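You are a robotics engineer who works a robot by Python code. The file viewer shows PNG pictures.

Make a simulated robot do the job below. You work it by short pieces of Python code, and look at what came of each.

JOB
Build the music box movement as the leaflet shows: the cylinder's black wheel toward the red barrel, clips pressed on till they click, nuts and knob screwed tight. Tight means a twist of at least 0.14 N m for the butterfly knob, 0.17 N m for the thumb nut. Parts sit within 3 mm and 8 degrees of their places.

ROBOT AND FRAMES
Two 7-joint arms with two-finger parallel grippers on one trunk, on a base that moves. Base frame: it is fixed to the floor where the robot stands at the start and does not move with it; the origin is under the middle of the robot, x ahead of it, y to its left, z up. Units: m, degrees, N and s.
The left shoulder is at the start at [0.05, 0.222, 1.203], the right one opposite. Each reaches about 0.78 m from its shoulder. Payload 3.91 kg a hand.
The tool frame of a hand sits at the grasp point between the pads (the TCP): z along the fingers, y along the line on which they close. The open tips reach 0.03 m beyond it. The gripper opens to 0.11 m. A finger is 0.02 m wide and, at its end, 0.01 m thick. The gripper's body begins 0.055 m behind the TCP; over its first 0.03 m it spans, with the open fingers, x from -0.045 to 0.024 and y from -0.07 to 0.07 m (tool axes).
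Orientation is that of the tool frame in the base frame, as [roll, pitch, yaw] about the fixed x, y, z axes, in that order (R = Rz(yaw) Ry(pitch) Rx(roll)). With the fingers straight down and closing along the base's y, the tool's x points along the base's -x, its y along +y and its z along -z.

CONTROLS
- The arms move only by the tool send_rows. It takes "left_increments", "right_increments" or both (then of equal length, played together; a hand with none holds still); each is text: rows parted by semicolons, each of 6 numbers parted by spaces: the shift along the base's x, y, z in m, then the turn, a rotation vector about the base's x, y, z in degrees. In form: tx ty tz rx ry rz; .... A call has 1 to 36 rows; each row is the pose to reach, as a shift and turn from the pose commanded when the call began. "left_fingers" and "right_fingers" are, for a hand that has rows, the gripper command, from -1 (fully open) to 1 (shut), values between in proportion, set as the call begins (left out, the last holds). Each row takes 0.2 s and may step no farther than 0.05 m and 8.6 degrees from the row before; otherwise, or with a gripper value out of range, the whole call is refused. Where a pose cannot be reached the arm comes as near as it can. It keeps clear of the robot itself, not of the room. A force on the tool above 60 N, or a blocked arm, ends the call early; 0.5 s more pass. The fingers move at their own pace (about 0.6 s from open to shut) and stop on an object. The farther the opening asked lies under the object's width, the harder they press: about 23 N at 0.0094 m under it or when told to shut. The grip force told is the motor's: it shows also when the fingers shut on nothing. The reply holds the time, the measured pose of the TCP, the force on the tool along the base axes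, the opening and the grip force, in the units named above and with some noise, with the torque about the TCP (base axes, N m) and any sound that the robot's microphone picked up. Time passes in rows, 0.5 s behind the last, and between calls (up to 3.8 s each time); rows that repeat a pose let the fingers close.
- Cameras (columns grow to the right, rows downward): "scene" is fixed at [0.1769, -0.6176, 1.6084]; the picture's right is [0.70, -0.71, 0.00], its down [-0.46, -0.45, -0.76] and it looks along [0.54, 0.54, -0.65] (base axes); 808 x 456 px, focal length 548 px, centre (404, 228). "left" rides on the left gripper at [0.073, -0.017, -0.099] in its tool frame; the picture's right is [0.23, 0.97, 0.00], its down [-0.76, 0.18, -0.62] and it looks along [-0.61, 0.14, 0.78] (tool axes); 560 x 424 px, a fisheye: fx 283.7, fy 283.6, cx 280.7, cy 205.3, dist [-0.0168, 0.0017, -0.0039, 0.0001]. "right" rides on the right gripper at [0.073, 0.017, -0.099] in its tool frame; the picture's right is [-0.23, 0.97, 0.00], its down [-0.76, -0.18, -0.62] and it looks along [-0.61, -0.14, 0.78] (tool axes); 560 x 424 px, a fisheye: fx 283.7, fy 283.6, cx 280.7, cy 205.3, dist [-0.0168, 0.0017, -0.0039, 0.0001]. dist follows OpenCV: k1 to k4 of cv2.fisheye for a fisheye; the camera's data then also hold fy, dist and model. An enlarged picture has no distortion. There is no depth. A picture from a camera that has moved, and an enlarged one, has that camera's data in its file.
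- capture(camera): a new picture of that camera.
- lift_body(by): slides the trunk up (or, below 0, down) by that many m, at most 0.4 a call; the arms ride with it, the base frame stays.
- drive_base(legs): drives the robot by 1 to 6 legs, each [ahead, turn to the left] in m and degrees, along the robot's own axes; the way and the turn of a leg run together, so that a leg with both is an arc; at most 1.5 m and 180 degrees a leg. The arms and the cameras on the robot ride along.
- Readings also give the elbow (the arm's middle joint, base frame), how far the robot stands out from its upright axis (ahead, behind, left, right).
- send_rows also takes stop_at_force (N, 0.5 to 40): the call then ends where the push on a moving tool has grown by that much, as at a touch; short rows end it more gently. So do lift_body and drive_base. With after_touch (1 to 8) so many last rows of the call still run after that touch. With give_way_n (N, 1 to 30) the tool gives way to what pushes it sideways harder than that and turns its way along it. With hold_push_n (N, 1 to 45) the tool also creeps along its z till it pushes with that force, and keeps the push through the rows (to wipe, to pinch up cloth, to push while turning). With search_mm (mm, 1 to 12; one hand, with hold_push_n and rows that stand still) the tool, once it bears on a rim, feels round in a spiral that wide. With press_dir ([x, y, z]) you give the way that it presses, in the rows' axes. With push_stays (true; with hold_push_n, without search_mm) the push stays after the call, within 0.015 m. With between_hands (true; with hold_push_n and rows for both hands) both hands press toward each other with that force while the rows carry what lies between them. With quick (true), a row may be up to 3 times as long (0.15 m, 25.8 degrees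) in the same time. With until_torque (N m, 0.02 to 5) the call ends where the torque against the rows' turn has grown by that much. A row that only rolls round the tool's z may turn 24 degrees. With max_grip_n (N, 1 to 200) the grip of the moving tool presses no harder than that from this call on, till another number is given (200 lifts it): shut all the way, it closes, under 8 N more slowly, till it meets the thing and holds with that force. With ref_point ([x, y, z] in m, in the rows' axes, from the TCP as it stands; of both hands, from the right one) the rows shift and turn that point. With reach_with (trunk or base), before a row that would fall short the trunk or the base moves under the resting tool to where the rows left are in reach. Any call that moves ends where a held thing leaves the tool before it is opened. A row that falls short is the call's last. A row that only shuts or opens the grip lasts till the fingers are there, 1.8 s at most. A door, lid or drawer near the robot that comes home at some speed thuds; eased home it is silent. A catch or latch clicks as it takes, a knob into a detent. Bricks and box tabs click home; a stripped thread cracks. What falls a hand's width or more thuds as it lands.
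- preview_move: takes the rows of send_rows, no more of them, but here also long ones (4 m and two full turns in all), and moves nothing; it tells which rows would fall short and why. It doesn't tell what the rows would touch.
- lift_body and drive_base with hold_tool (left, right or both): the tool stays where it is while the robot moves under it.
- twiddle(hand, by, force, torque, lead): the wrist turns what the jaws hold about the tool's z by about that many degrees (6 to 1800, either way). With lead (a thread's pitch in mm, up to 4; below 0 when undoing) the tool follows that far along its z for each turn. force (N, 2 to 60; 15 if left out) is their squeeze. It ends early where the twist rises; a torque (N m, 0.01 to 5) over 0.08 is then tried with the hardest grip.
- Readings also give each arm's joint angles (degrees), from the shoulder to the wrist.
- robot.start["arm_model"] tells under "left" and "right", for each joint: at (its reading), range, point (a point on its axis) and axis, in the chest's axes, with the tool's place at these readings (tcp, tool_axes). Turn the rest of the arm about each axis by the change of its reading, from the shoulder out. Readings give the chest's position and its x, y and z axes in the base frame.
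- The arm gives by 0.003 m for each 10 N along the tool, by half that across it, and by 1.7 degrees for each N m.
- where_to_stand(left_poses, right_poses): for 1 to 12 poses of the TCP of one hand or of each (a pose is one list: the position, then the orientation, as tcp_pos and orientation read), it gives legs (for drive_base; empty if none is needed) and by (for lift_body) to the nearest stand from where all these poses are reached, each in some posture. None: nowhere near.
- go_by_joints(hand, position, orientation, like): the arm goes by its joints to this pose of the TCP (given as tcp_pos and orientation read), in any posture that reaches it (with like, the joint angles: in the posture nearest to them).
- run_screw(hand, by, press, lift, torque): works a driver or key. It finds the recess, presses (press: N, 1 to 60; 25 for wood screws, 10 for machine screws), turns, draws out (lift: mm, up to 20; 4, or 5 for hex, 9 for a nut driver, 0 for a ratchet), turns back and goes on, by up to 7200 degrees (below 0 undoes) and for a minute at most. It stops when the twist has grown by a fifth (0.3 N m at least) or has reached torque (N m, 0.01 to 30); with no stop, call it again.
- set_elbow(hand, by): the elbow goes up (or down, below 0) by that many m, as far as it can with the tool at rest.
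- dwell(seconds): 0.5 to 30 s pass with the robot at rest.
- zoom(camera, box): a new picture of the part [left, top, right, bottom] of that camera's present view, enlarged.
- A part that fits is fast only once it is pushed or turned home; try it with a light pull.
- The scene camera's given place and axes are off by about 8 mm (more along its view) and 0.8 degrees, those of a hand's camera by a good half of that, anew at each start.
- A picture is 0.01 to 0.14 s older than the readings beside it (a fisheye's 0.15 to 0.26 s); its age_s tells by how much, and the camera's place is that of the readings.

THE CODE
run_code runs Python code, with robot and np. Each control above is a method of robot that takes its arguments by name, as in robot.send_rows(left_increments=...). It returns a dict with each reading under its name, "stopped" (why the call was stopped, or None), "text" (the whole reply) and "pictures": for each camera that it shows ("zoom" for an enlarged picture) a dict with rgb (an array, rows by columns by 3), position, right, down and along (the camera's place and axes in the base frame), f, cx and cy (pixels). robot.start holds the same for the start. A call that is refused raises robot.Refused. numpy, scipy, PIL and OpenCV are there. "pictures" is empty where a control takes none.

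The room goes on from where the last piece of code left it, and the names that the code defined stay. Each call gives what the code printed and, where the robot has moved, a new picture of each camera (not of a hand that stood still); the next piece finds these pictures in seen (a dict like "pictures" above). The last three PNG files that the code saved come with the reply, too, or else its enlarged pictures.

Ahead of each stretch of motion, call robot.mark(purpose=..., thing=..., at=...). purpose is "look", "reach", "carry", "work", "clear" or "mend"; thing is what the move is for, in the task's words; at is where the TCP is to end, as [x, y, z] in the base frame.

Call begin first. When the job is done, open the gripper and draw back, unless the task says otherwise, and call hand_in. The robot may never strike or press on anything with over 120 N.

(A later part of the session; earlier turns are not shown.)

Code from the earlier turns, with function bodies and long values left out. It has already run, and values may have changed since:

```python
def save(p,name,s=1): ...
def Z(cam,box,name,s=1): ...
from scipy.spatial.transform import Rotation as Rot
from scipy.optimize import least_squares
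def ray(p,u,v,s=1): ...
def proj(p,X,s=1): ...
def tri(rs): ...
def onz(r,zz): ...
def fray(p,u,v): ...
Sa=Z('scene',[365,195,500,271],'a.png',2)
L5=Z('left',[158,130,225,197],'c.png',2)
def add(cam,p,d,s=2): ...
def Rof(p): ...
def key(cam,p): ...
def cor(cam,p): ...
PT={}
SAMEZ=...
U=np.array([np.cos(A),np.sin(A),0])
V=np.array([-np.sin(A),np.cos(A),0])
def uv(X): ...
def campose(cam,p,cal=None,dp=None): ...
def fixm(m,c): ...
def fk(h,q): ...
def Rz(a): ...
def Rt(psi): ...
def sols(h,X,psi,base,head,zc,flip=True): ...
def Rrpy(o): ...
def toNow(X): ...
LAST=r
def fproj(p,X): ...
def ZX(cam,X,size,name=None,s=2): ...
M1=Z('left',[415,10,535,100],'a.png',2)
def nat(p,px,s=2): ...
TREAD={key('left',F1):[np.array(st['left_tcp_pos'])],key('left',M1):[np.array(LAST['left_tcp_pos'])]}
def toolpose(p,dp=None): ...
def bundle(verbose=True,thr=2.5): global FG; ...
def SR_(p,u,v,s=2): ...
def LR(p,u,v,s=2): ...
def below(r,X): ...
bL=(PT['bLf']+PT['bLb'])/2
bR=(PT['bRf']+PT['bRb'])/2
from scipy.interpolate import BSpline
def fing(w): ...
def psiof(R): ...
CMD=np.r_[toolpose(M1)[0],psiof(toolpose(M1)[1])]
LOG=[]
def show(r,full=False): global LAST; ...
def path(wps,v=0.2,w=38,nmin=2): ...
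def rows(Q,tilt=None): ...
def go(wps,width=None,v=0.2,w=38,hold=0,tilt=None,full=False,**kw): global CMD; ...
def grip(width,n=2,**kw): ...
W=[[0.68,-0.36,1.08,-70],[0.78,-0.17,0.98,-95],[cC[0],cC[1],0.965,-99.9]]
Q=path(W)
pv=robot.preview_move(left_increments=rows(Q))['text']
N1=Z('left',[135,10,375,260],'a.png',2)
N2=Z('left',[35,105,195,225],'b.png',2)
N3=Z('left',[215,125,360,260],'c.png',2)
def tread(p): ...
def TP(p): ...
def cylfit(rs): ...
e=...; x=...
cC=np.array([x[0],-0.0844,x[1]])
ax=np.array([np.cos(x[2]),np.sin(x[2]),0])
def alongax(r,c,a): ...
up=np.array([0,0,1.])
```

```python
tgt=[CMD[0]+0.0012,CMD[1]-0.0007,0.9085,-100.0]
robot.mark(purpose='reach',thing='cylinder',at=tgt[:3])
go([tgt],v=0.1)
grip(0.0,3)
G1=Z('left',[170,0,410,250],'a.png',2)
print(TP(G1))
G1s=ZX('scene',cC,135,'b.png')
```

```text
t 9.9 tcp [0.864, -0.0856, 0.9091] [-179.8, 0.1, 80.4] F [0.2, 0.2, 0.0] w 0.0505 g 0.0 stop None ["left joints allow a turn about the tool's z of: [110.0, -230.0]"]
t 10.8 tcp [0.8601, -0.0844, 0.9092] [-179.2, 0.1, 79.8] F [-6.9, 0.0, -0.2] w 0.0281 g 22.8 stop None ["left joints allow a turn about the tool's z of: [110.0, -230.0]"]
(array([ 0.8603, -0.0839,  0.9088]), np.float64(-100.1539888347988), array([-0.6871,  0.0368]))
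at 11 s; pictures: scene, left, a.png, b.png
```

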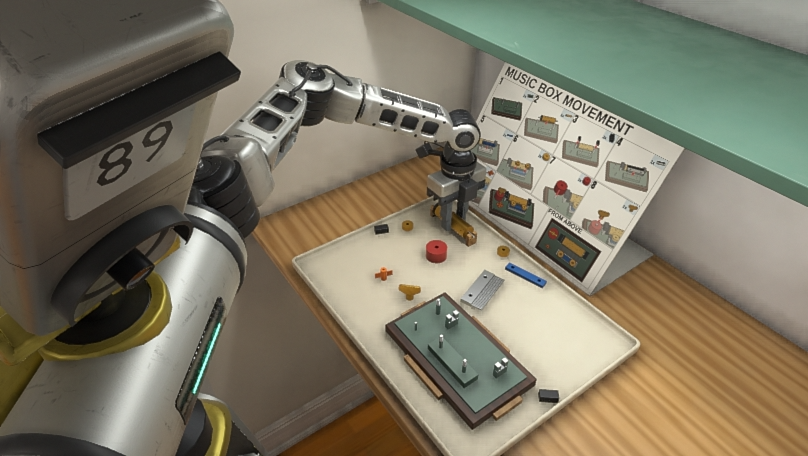

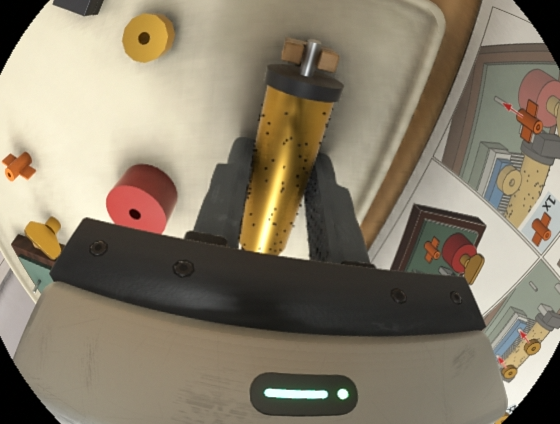

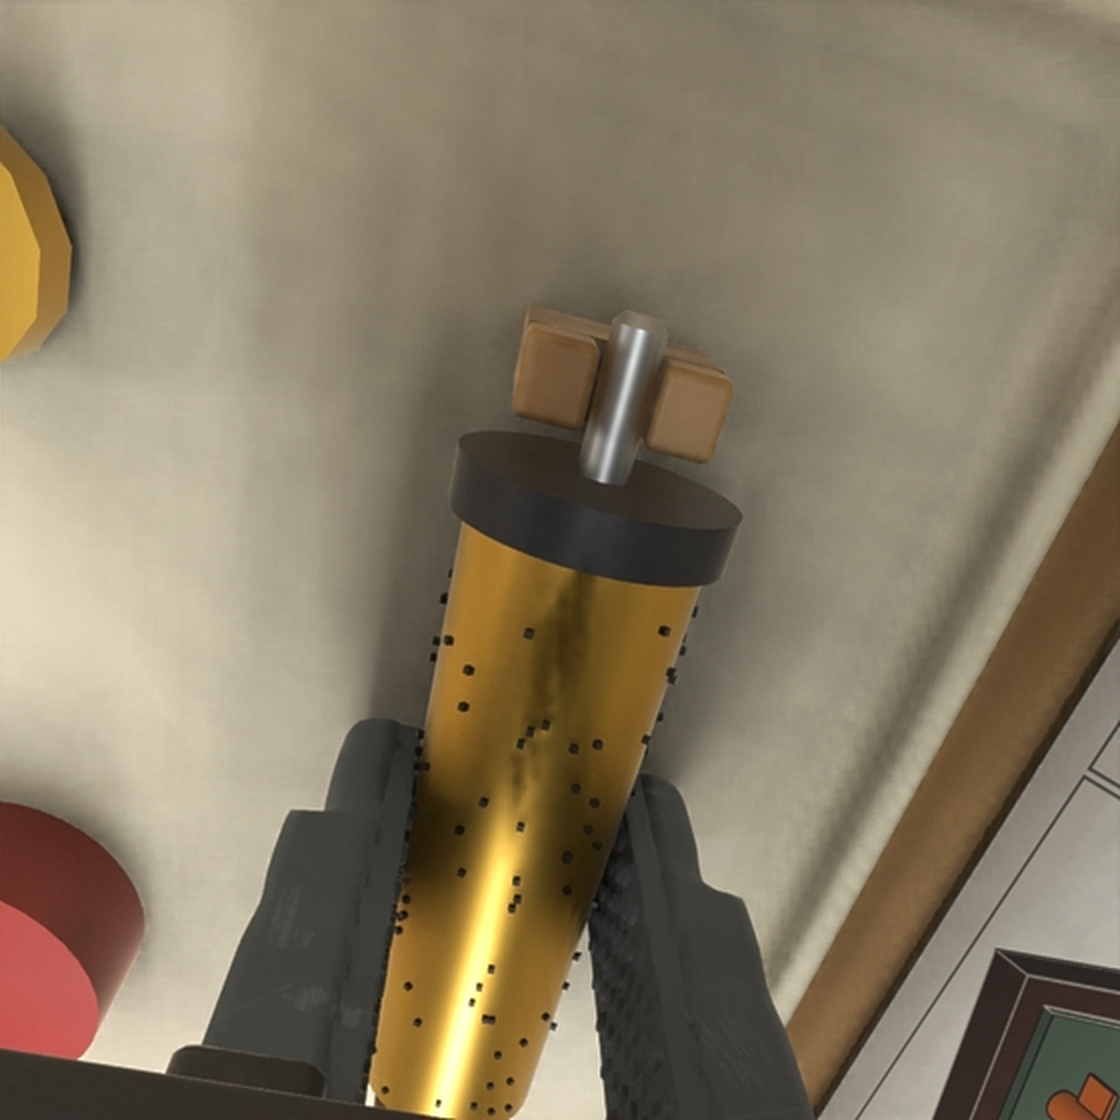

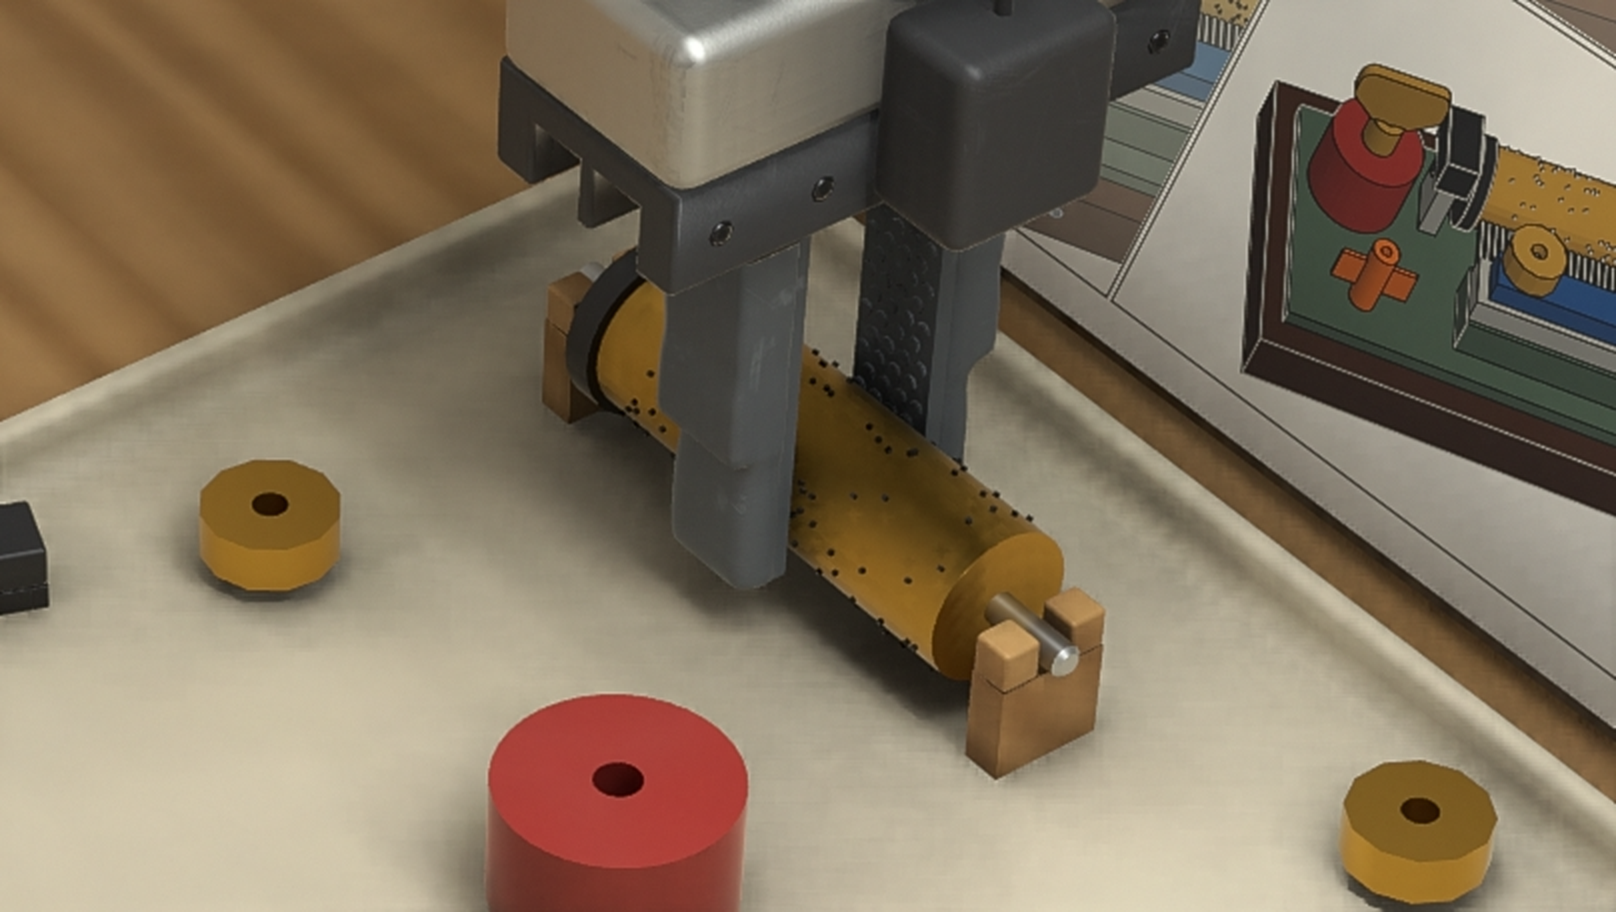

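```python
add('left',G1,dict(crLf=(556,376),crLb=(690,412)));
G2=Z('left',[0,0,185,235]);tread(G1)
bL=(PT['bLf']+PT['bLb'])/2;bR=(PT['bRf']+PT['bRb'])/2;bC=(bL+bR)/2
t=bC+0.0007*V
robot.mark(purpose='carry',thing='cylinder',at=[t[0],t[1],0.931])
x0,y0=CMD[0]-0.0025,CMD[1]+0.0005
go([[x0,y0,0.912,-100],[x0,y0,0.93,-100],[x0,y0,0.99,-100],[t[0],t[1],1.0,-100],[t[0],t[1],0.96,-100],[t[0],t[1],0.948,-100]],v=0.14,hold=2,full=True)
H1=Z('left',[190,0,400,210],'a.png',2)
print(TP(H1),CMD)
H1s=ZX('scene',bC,135,'b.png');save(G2,'c.png',2)
```

```text
Traceback (most recent call last):
  File "code23", line 2, in <module>
    G2=Z('left',[0,0,185,235]);tread(G1)
TypeError: Z() missing 1 required positional argument: 'name'
at 11 s; pictures: none, as the robot has not moved
```

```python
G2=Z('left',[0,0,185,235],'c.png',2);tread(G1)
bL=(PT['bLf']+PT['bLb'])/2;bR=(PT['bRf']+PT['bRb'])/2;bC=(bL+bR)/2
t=bC+0.0007*V
robot.mark(purpose='carry',thing='cylinder',at=[t[0],t[1],0.948])
x0,y0=CMD[0]-0.0025,CMD[1]+0.0005
go([[x0,y0,0.912,-100],[x0,y0,0.93,-100],[x0,y0,0.99,-100],[t[0],t[1],1.0,-100],[t[0],t[1],0.96,-100],[t[0],t[1],0.948,-100]],v=0.14,hold=2,full=True)
H1=Z('left',[190,0,400,210],'a.png',2)
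print(TP(H1),CMD)
H1s=ZX('scene',bC,135,'b.png')
```

```text
time_s: 14.7
left_tcp_pos: [0.6394, -0.3201, 0.9462]
left_orientation: [-179.9, 0.1, 80.0]
left_contact_force: [-0.1, 0.9, -1.7]
left_mean force: [0.09, -0.29, -1.68]
left_torque: [-0.01, -0.04, 0.0]
left_width: 0.0281
left_grasp_force: 23.0
left_joint angles: [101.1, 59.8, -116.8, 115.1, 87.8, -72.0, 2.0]
left_elbow: [0.678, -0.0479, 1.2261]
left joints allow a turn about the tool's z of: [170.0, -170.0]
robot x, y, heading: [0.1864, -0.2047, -47.9]
(array([ 0.6396, -0.3195,  0.9471]), np.float64(-100.01471832353309), array([-0.0791,  0.0184])) [   0.639    -0.3195    0.948  -100.    ]
at 15 s; pictures: scene, left, c.png, a.png, b.png
```

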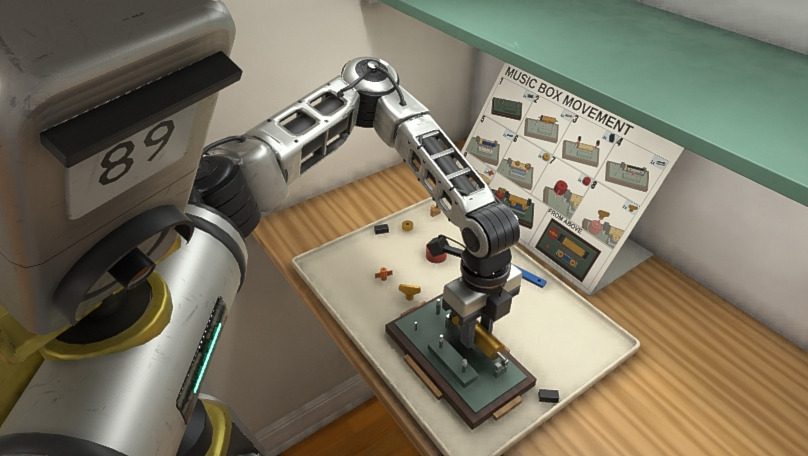

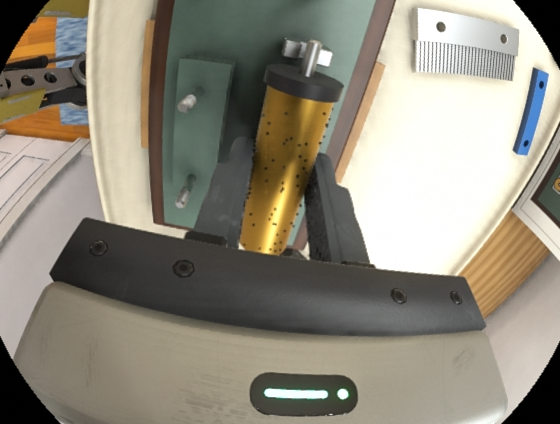

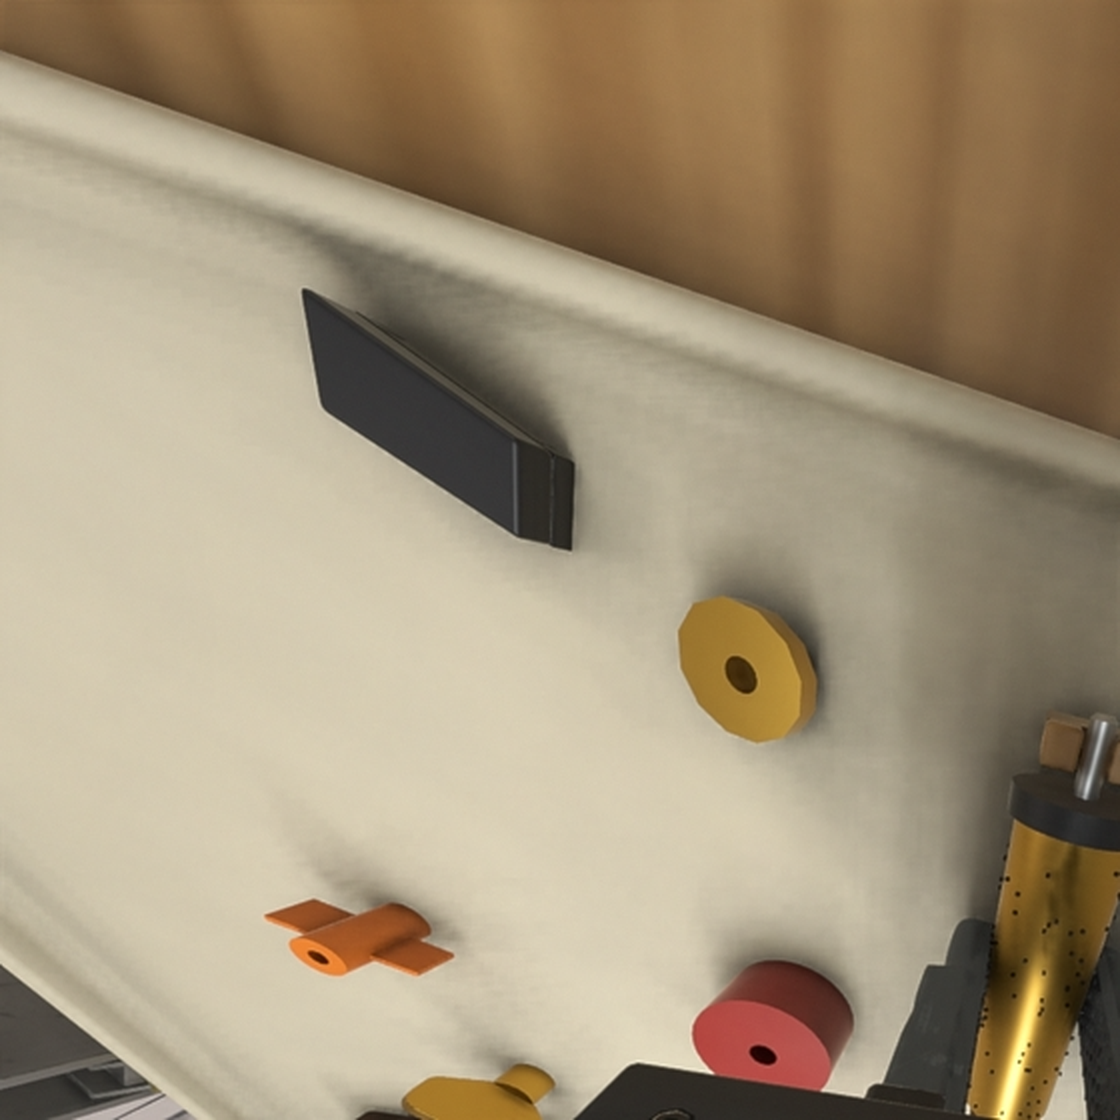

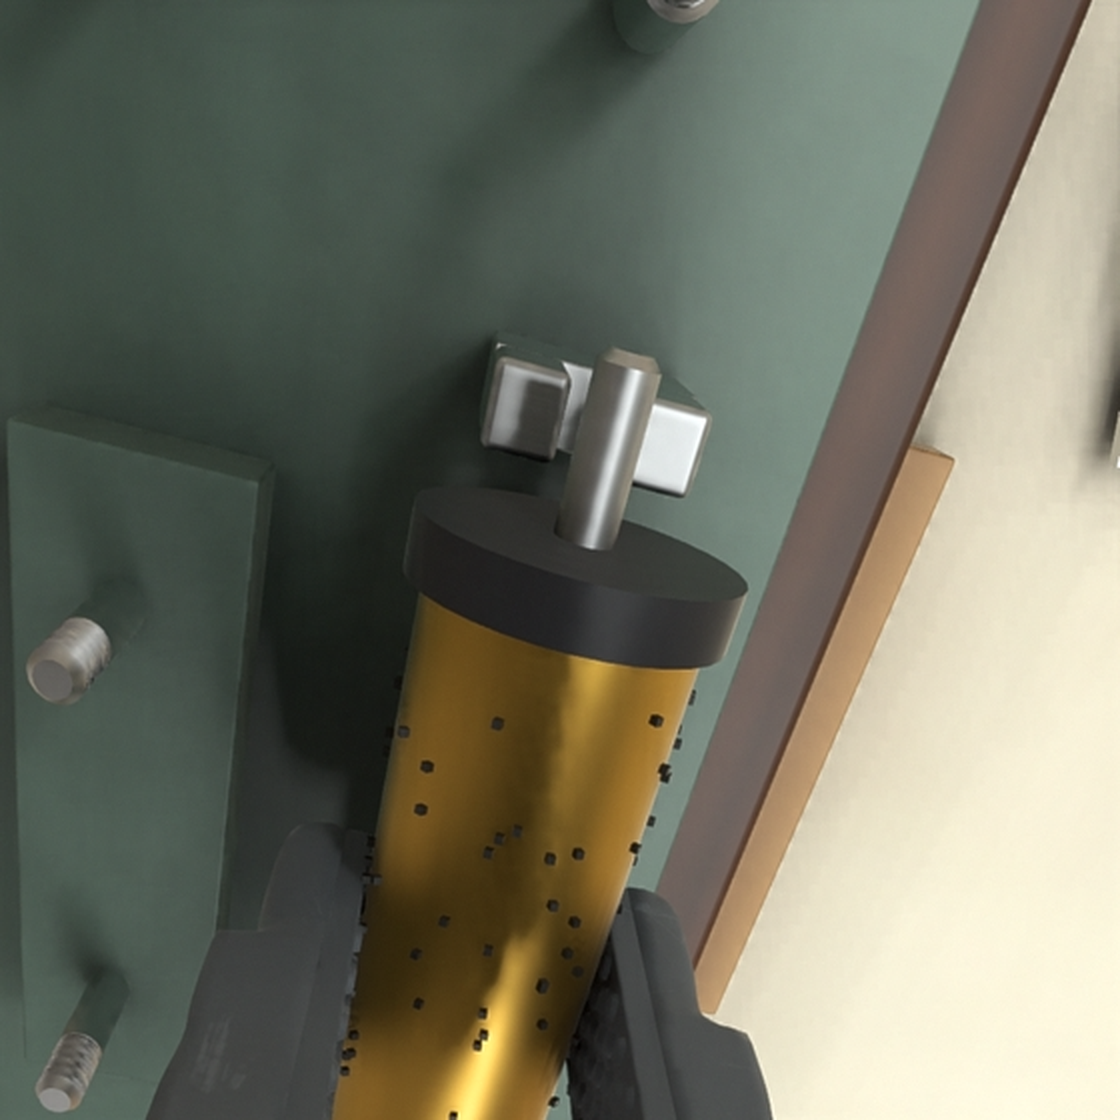

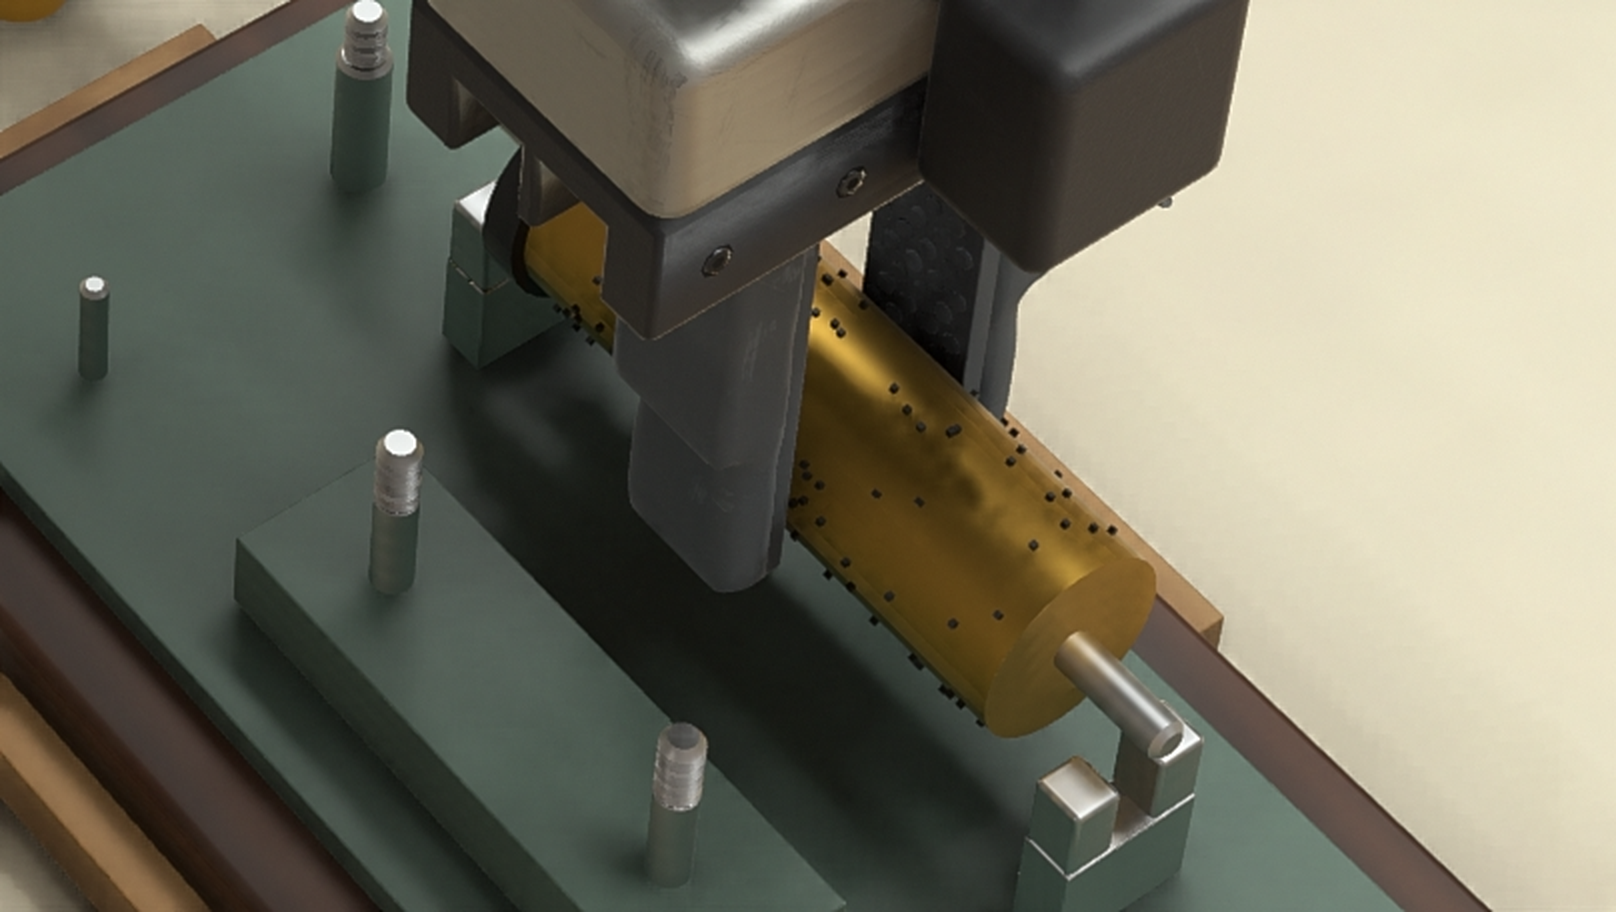

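```python
H2=Z('left',[405,0,555,160],'a.png',2)
H3=Z('left',[140,50,250,235],'b.png',2)
H4=Z('left',[200,0,380,30],'c.png',2)
```

```text
at 15 s; pictures: a.png, b.png, c.png
```

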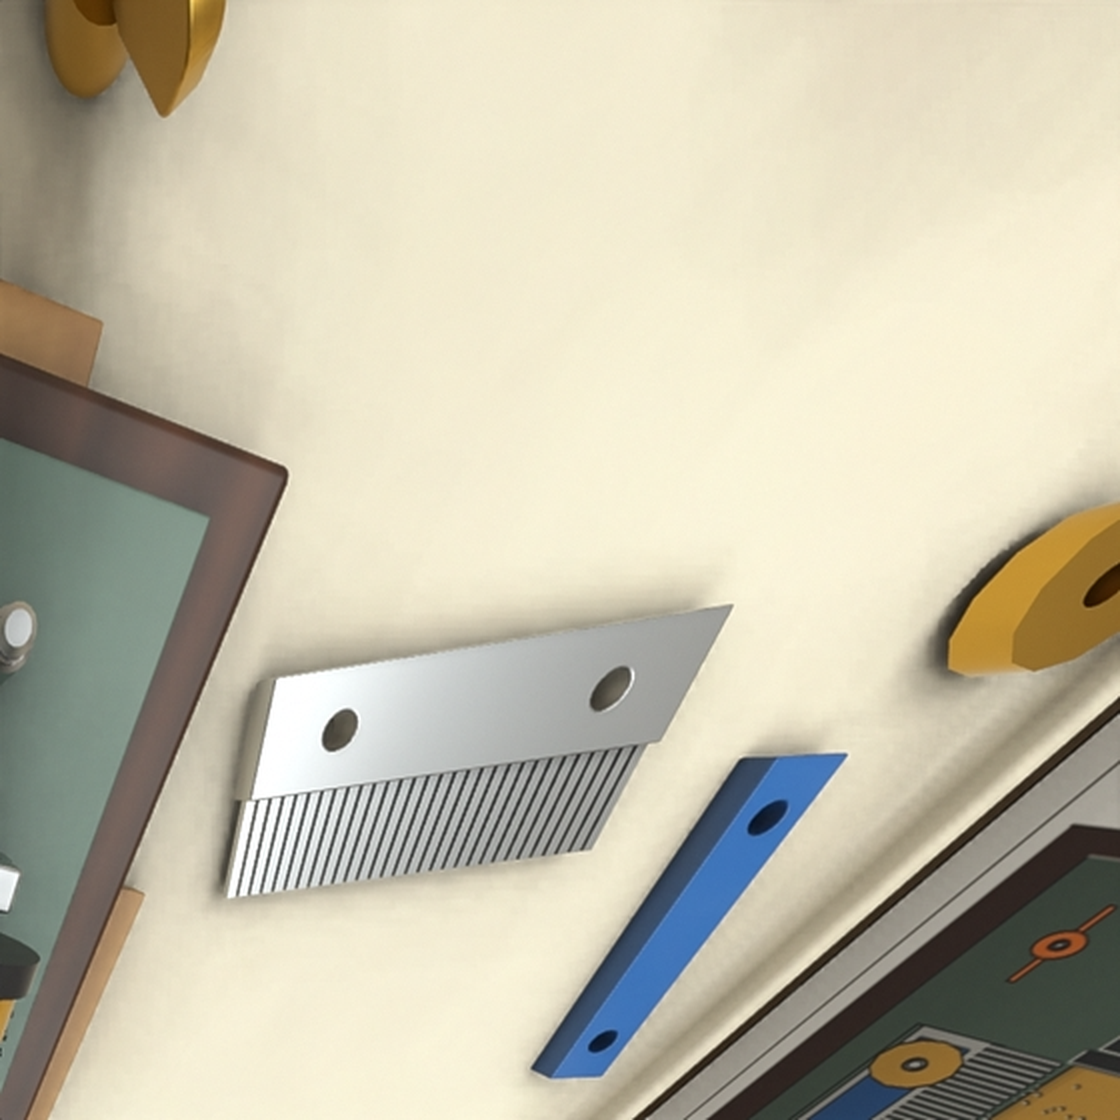

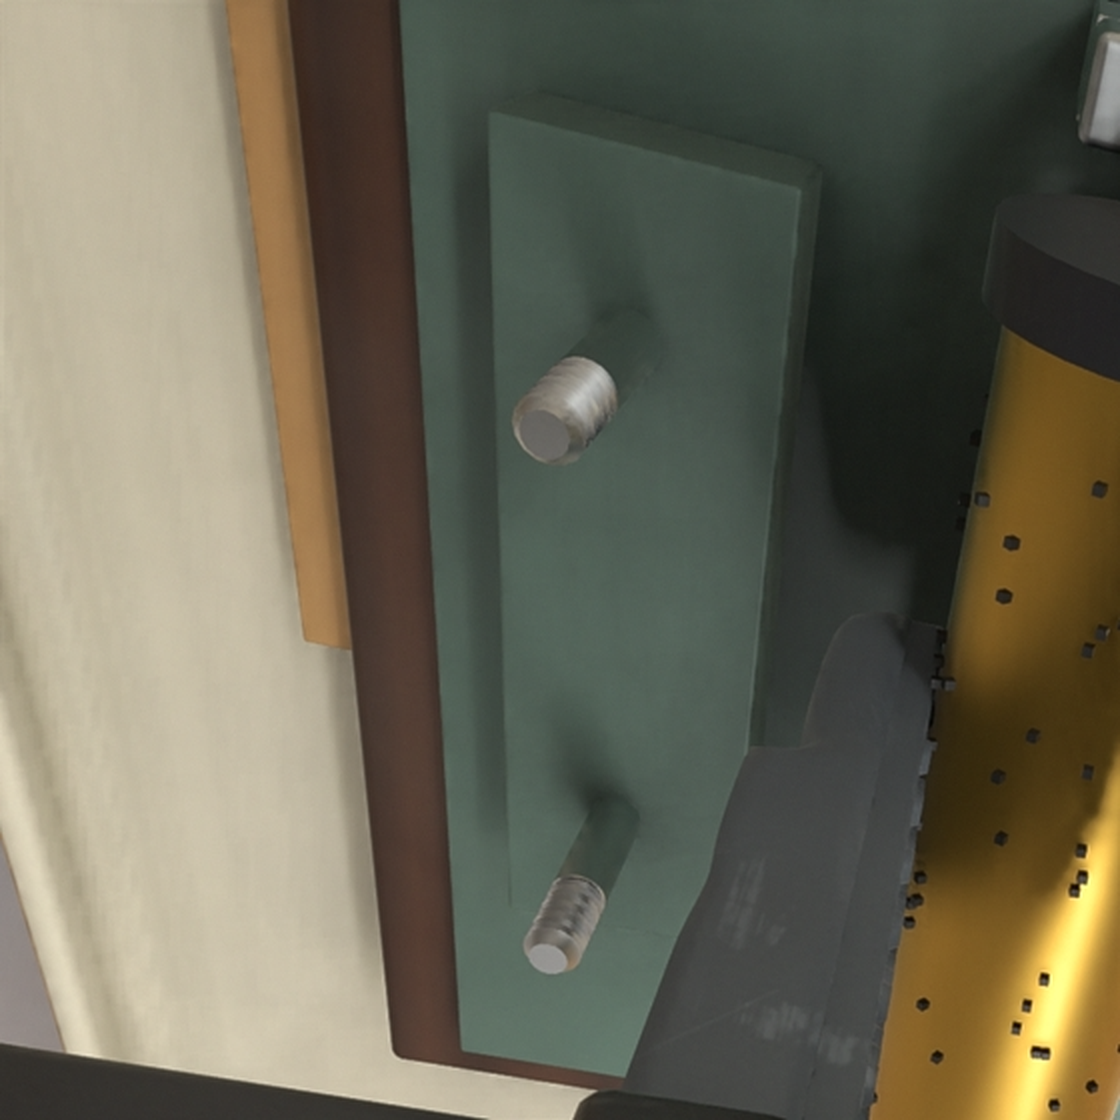

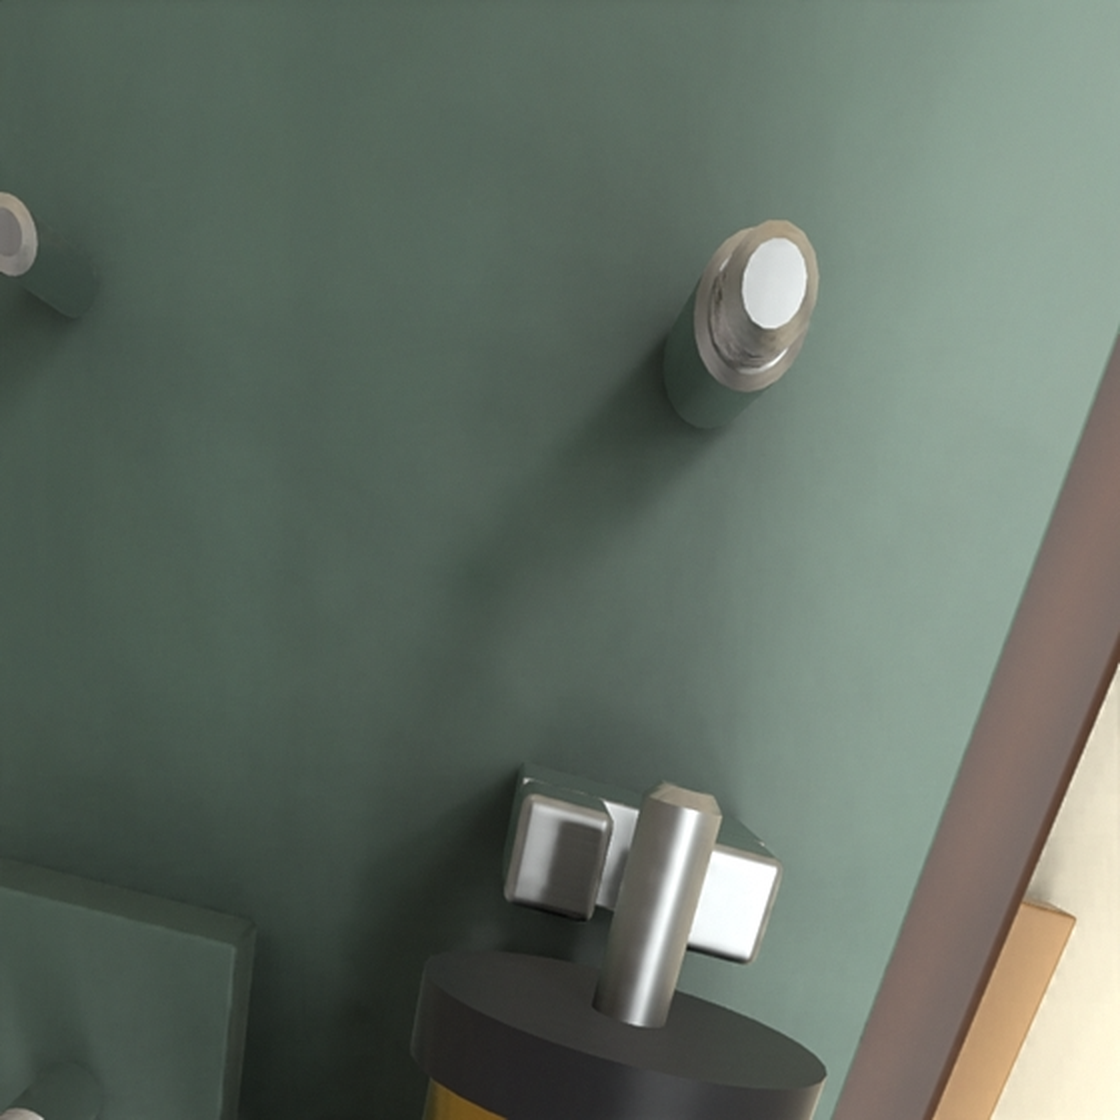

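```python
add('left',G2,dict(nut1=(741,675),fan=(318,957),barrel=(763,1055),c1a=(301,286),c1b=(516,440),c1c=(517,536),c1d=(321,407)))
add('left',H2,dict(combA=(340,730),combB=(611.5,689),barA=(768,817),barB=(602,1041),plateBL=(210,519)))
add('left',H3,dict(studL=(544,434),studR=(548,958),benchFL=(489,112),benchBL=(801,190),plateFR=(461,1051)))
add('left',H4,dict(arbor=(774,283),pin=(7,232)))
add('left',H1,dict(bLf=(527,408),bLb=(667,447)))
tread(H1);bundle()
bL=(PT['bLf']+PT['bLb'])/2;bR=(PT['bRf']+PT['bRb'])/2;bC=(bL+bR)/2
print(TP(H1),bC,np.degrees(np.arctan2(*(bL-bR)[1::-1])))
def cylfit(rs,c0,rad):
    def f(x):
        c=c0+x[0]*U+x[1]*up;a=V-x[2]*U
        return [abs((o-c)@np.cross(d,a))/np.linalg.norm(np.cross(d,a))-r for (o,d),r in zip(rs,rad)]
    s=least_squares(f,[0,0.008,0],x_scale=0.001);return s.x,s.fun
x,e=cylfit([LR(H1,418,600),LR(H1,697,673),LR(H1,333,1120),LR(H1,546,1120),SR_(H1s,1130,559),SR_(H1s,987,722),LR(H1,594,370),LR(H1,660,380)],bC,[.0145]*6+[.003]*2);print(x,e)
za=bC[2]+x[1]
print('R end',uv(onz(SR_(H1s,1167,740),za)-bR),'L end',uv(onz(LR(H1,632,355),za)-bL))
```

```text
big left [ 0.5751 -0.4907  1.3998] c2a [-1.   0.5]
rms 0.7634137739726451
  finger left [0.28 0.06]
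  finger left [0.2  0.13]
  finger left [-0.37 -0.08]
  finger left [-0.39 -0.03]
  finger scene [-0.04 -0.19]
  finger scene [-0.04 -0.13]
  finger scene [-0.15 -0.09]
  finger scene [-0.22 -0.05]
FG [0.0096 0.0001 0.03  ]
scene [ 2.6 10.4 -1.7  0.6 -3.6  1.4] +- [0.8 0.7 0.6 0.7 0.8 0.7]
left [ 1.4  1.6  2.   4.5 -6.6  0.2] +- [0.2 0.4 0.5 1.  0.9 0.9]
right [-0.3  5.5  2.4 -0.4 -2.2  3.2] +- [1.2 1.3 0.8 2.8 2.6 1.9]
left [0.4738 0.097  1.4002] [-0.04  0.25 -0.3  -1.99  0.17  0.13]
left [ 0.5751 -0.4907  1.3998] [ 0.34 -0.64  0.15  2.16  1.1  -2.03]
left [ 0.6357 -0.2447  1.0461] [-0.31  0.18 -0.16  0.03  0.63  0.21]
left [ 0.8563 -0.0092  1.0638] [-0.37  0.62  0.94 -1.69  2.25  0.64]
left [ 0.8576 -0.0091  1.0079] [ 0.38 -0.58 -0.18 -1.16 -1.82 -1.13]
right [ 0.2752 -0.2893  1.2584] [ 0.14 -0.04  0.06  0.02 -0.05 -0.47]
arbor [ 0.6527 -0.2291  0.9226] [0.2 0.3 0.6]
bLb [ 0.656  -0.2641  0.9169] [0.2 0.3 0.6]
bLf [ 0.6418 -0.2616  0.9169] [0.2 0.3 0.6]
bRb [ 0.6361 -0.3787  0.9169] [0.3 0.3 0.6]
bRf [ 0.6218 -0.3761  0.9169] [0.3 0.3 0.6]
barA [ 0.8473 -0.2454  0.8742] [0.3 0.3 0.6]
barB [ 0.8526 -0.3012  0.8742] [0.3 0.4 0.6]
barrel [ 0.7748 -0.116   0.8905] [0.3 0.3 0.6]
benchBL [ 0.6126 -0.2722  0.9021] [0.3 0.3 0.6]
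benchBR [ 0.5971 -0.3604  0.9019] [0.3 0.3 0.6]
benchFL [ 0.5854 -0.2673  0.902 ] [0.2 0.3 0.6]
benchFR [ 0.57   -0.3556  0.902 ] [0.3 0.3 0.6]
c1a [0.7426 0.027  0.8792] [0.3 0.3 0.6]
c1b [0.7662 0.0129 0.8791] [0.3 0.3 0.6]
c1c [0.7593 0.0011 0.8792] [0.3 0.3 0.6]
c1d [0.7355 0.0152 0.8793] [0.3 0.3 0.6]
c2a [ 0.6549 -0.4338  0.8792] [0.3 0.3 0.6]
c2b [ 0.6733 -0.4554  0.8792] [0.4 0.3 0.6]
c2c [ 0.6624 -0.464   0.8793] [0.4 0.3 0.6]
c2d [ 0.6443 -0.4424  0.8793] [0.3 0.3 0.6]
combA [ 0.7344 -0.235   0.8753] [0.3 0.3 0.6]
combB [ 0.7896 -0.2253  0.8753] [0.3 0.3 0.6]
crLb [ 0.8775 -0.0289  0.8926] [0.3 0.3 0.6]
crLf [ 0.8631 -0.0263  0.8925] [0.3 0.3 0.6]
crRb [ 0.8574 -0.1431  0.8925] [0.3 0.3 0.6]
crRf [ 0.8432 -0.1406  0.8925] [0.3 0.3 0.6]
fan [ 0.6603 -0.0873  0.8905] [0.2 0.3 0.6]
nut1 [ 0.7947 -0.0181  0.8796] [0.3 0.3 0.6]
nut2 [ 0.8699 -0.2065  0.8795] [0.3 0.4 0.6]
pin [ 0.6004 -0.2271  0.9072] [0.2 0.3 0.6]
plateBL [ 0.6886 -0.2092  0.889 ] [0.3 0.3 0.6]
plateBR [ 0.6532 -0.4109  0.889 ] [0.3 0.3 0.6]
plateFL [ 0.5865 -0.1913  0.8891] [0.2 0.3 0.6]
plateFR [ 0.5512 -0.3929  0.889 ] [0.3 0.3 0.6]
studL [ 0.5951 -0.2861  0.9296] [0.2 0.3 0.6]
studR [ 0.5855 -0.3412  0.9296] [0.3 0.3 0.6]
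(array([ 0.6392, -0.3193,  0.9469]), np.float64(-100.00259038532228), array([-0.1153,  0.0201])) [ 0.6389 -0.3201  0.9169] 80.13166903279763
[0.0012 0.0076 0.0077] [ 0.0004  0.0001 -0.0002 -0.0003 -0.0008 -0.0009 -0.0001  0.0001]
R end [ 0.0022 -0.0047  0.0076] L end [0.0006 0.007  0.0076]
at 15 s; pictures: none, as the robot has not moved
```

```python
crR=(PT['crRf']+PT['crRb'])/2
def onplane(r,P,n):
    o,d=r;return o+d*((P-o)@n)/(d@n)
X=onplane(SR_(G1s,1066,659),crR+0.0003*U,U);print(uv(X-crR))
tG,RG=toolpose(G1);Xt=RG.T@(X-tG);print('tool',Xt)
tH,RH=toolpose(H1);X2=tH+RH@Xt;print(uv(X2-bR),proj(cor('scene',H1s),X2,2))
H5=Z('left',[225,160,335,270],'a.png',2)
for zz in (0.021,0.022,0.023):
  for a,b in (((418,600),(697,673)),((333,1120),(546,1120)),((594,366),(660,382))):
    o,d1=LR(H1,*a);o,d2=LR(H1,*b);n1=np.cross(d1,V);n2=np.cross(d2,V);n=n1/np.linalg.norm(n1)+n2/np.linalg.norm(n2)
    d=np.cross(n,V);P=onz((o,d),tH[2]-zz);print(zz,round((P-bC)@U*1000,2),end='; ')
  print()
ZX('scene',bR,60,'b.png');
```

```text
[ 0.0003 -0.0064 -0.0031]
tool [-0.0646  0.0004  0.0195]
[ 0.0004 -0.0056  0.0105] [1164.2335  737.7773]
0.021 0.51; 0.021 1.16; 0.021 0.61; 
0.022 0.64; 0.022 1.29; 0.022 0.74; 
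0.023 0.76; 0.023 1.42; 0.023 0.86;
at 15 s; pictures: a.png, b.png
```

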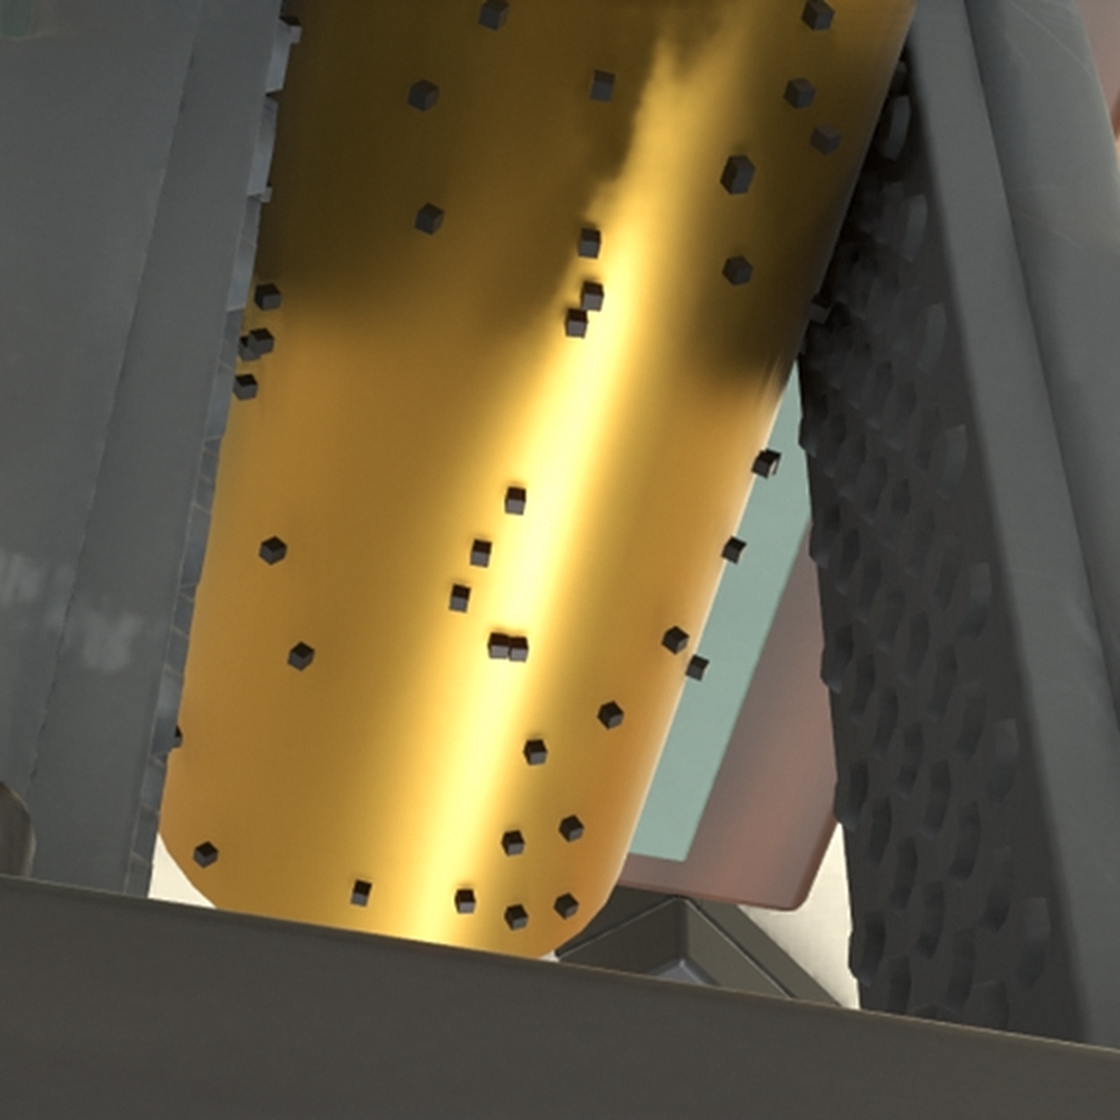

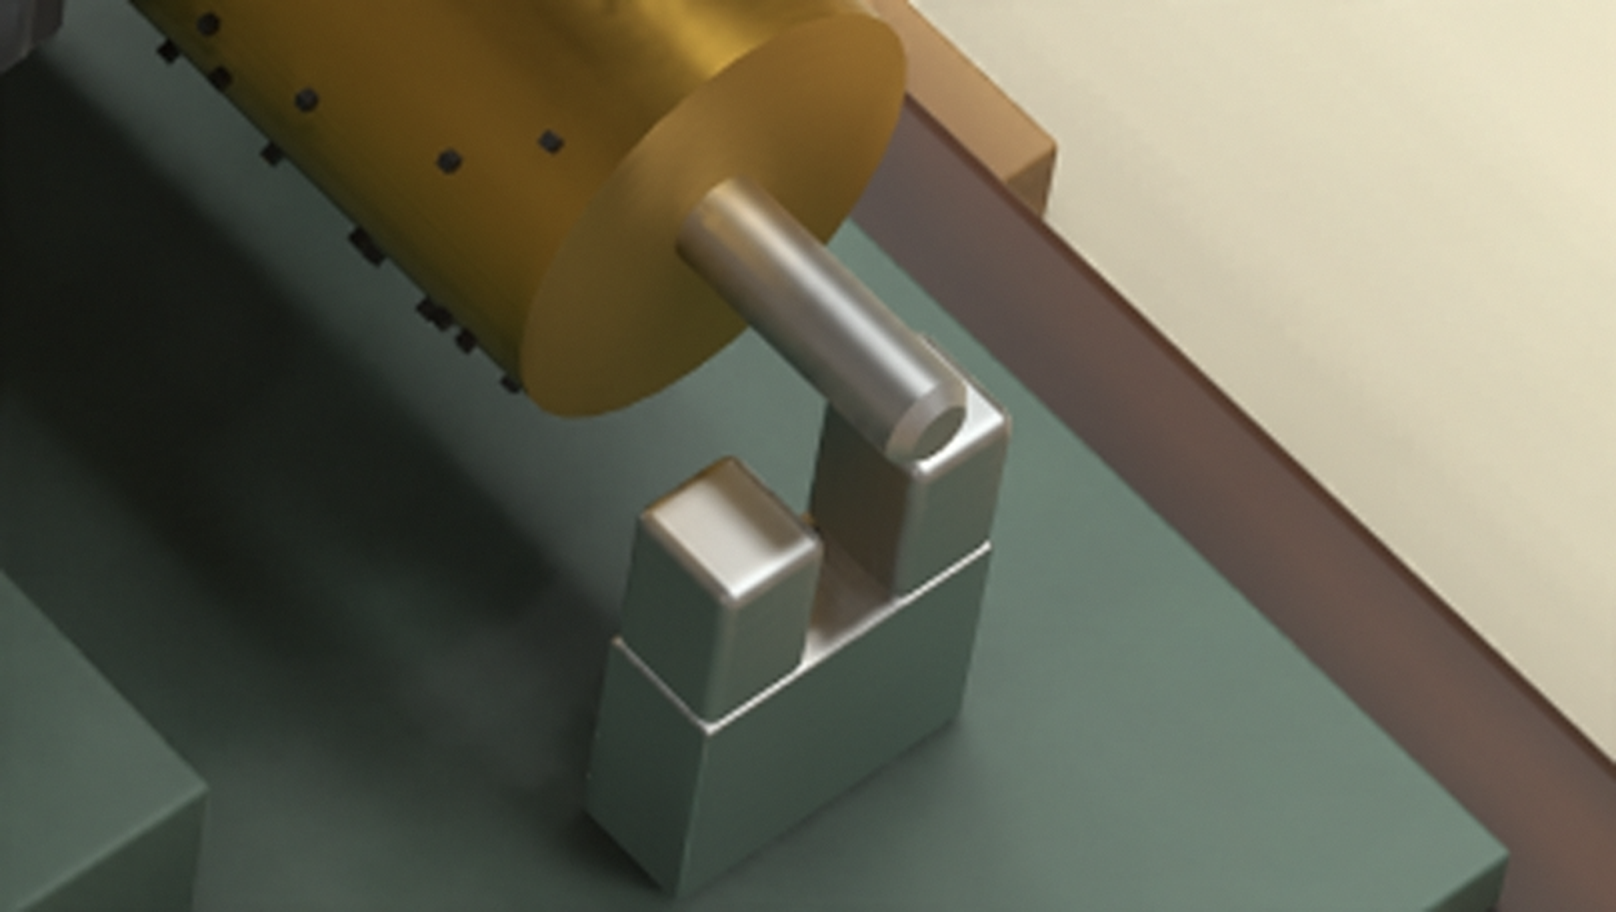

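```python
t=CMD[:3]-0.0006*U-0.0009*V
robot.mark(purpose='carry',thing='cylinder',at=[t[0],t[1],0.928])
go([[t[0],t[1],0.946,-100],[t[0],t[1],0.942,-100],[t[0],t[1],0.9265,-100]],v=0.015,hold=2,stop_at_force=5,full=True)
I1=Z('left',[190,0,400,210],'a.png',1.5);print(TP(I1))
ZX('scene',bC,135,'b.png',1.5);
```

```text
time_s: 17.2
left_tcp_pos: [0.6379, -0.3201, 0.9275]
left_orientation: [-179.9, 0.1, 79.9]
left_contact_force: [0.3, 0.3, 0.1]
left_torque: [0.07, 0.01, -0.03]
left_width: 0.0281
left_grasp_force: 22.9
left_joint angles: [100.3, 58.5, -119.5, 114.2, 86.5, -68.9, 2.6]
left_elbow: [0.6748, -0.0555, 1.2245]
left joints allow a turn about the tool's z of: [170.0, -170.0]
robot x, y, heading: [0.1864, -0.2047, -47.9]
stopped in row 10 (left hand): the force on the tool changed by as much as was asked; the commanded pose now lies on the row's line, as far along as the tool got
(array([ 0.6393, -0.3201,  0.9288]), np.float64(-99.95356747148035), array([-0.0461, -0.0094]))
at 17 s; pictures: scene, left, a.png, b.png
```

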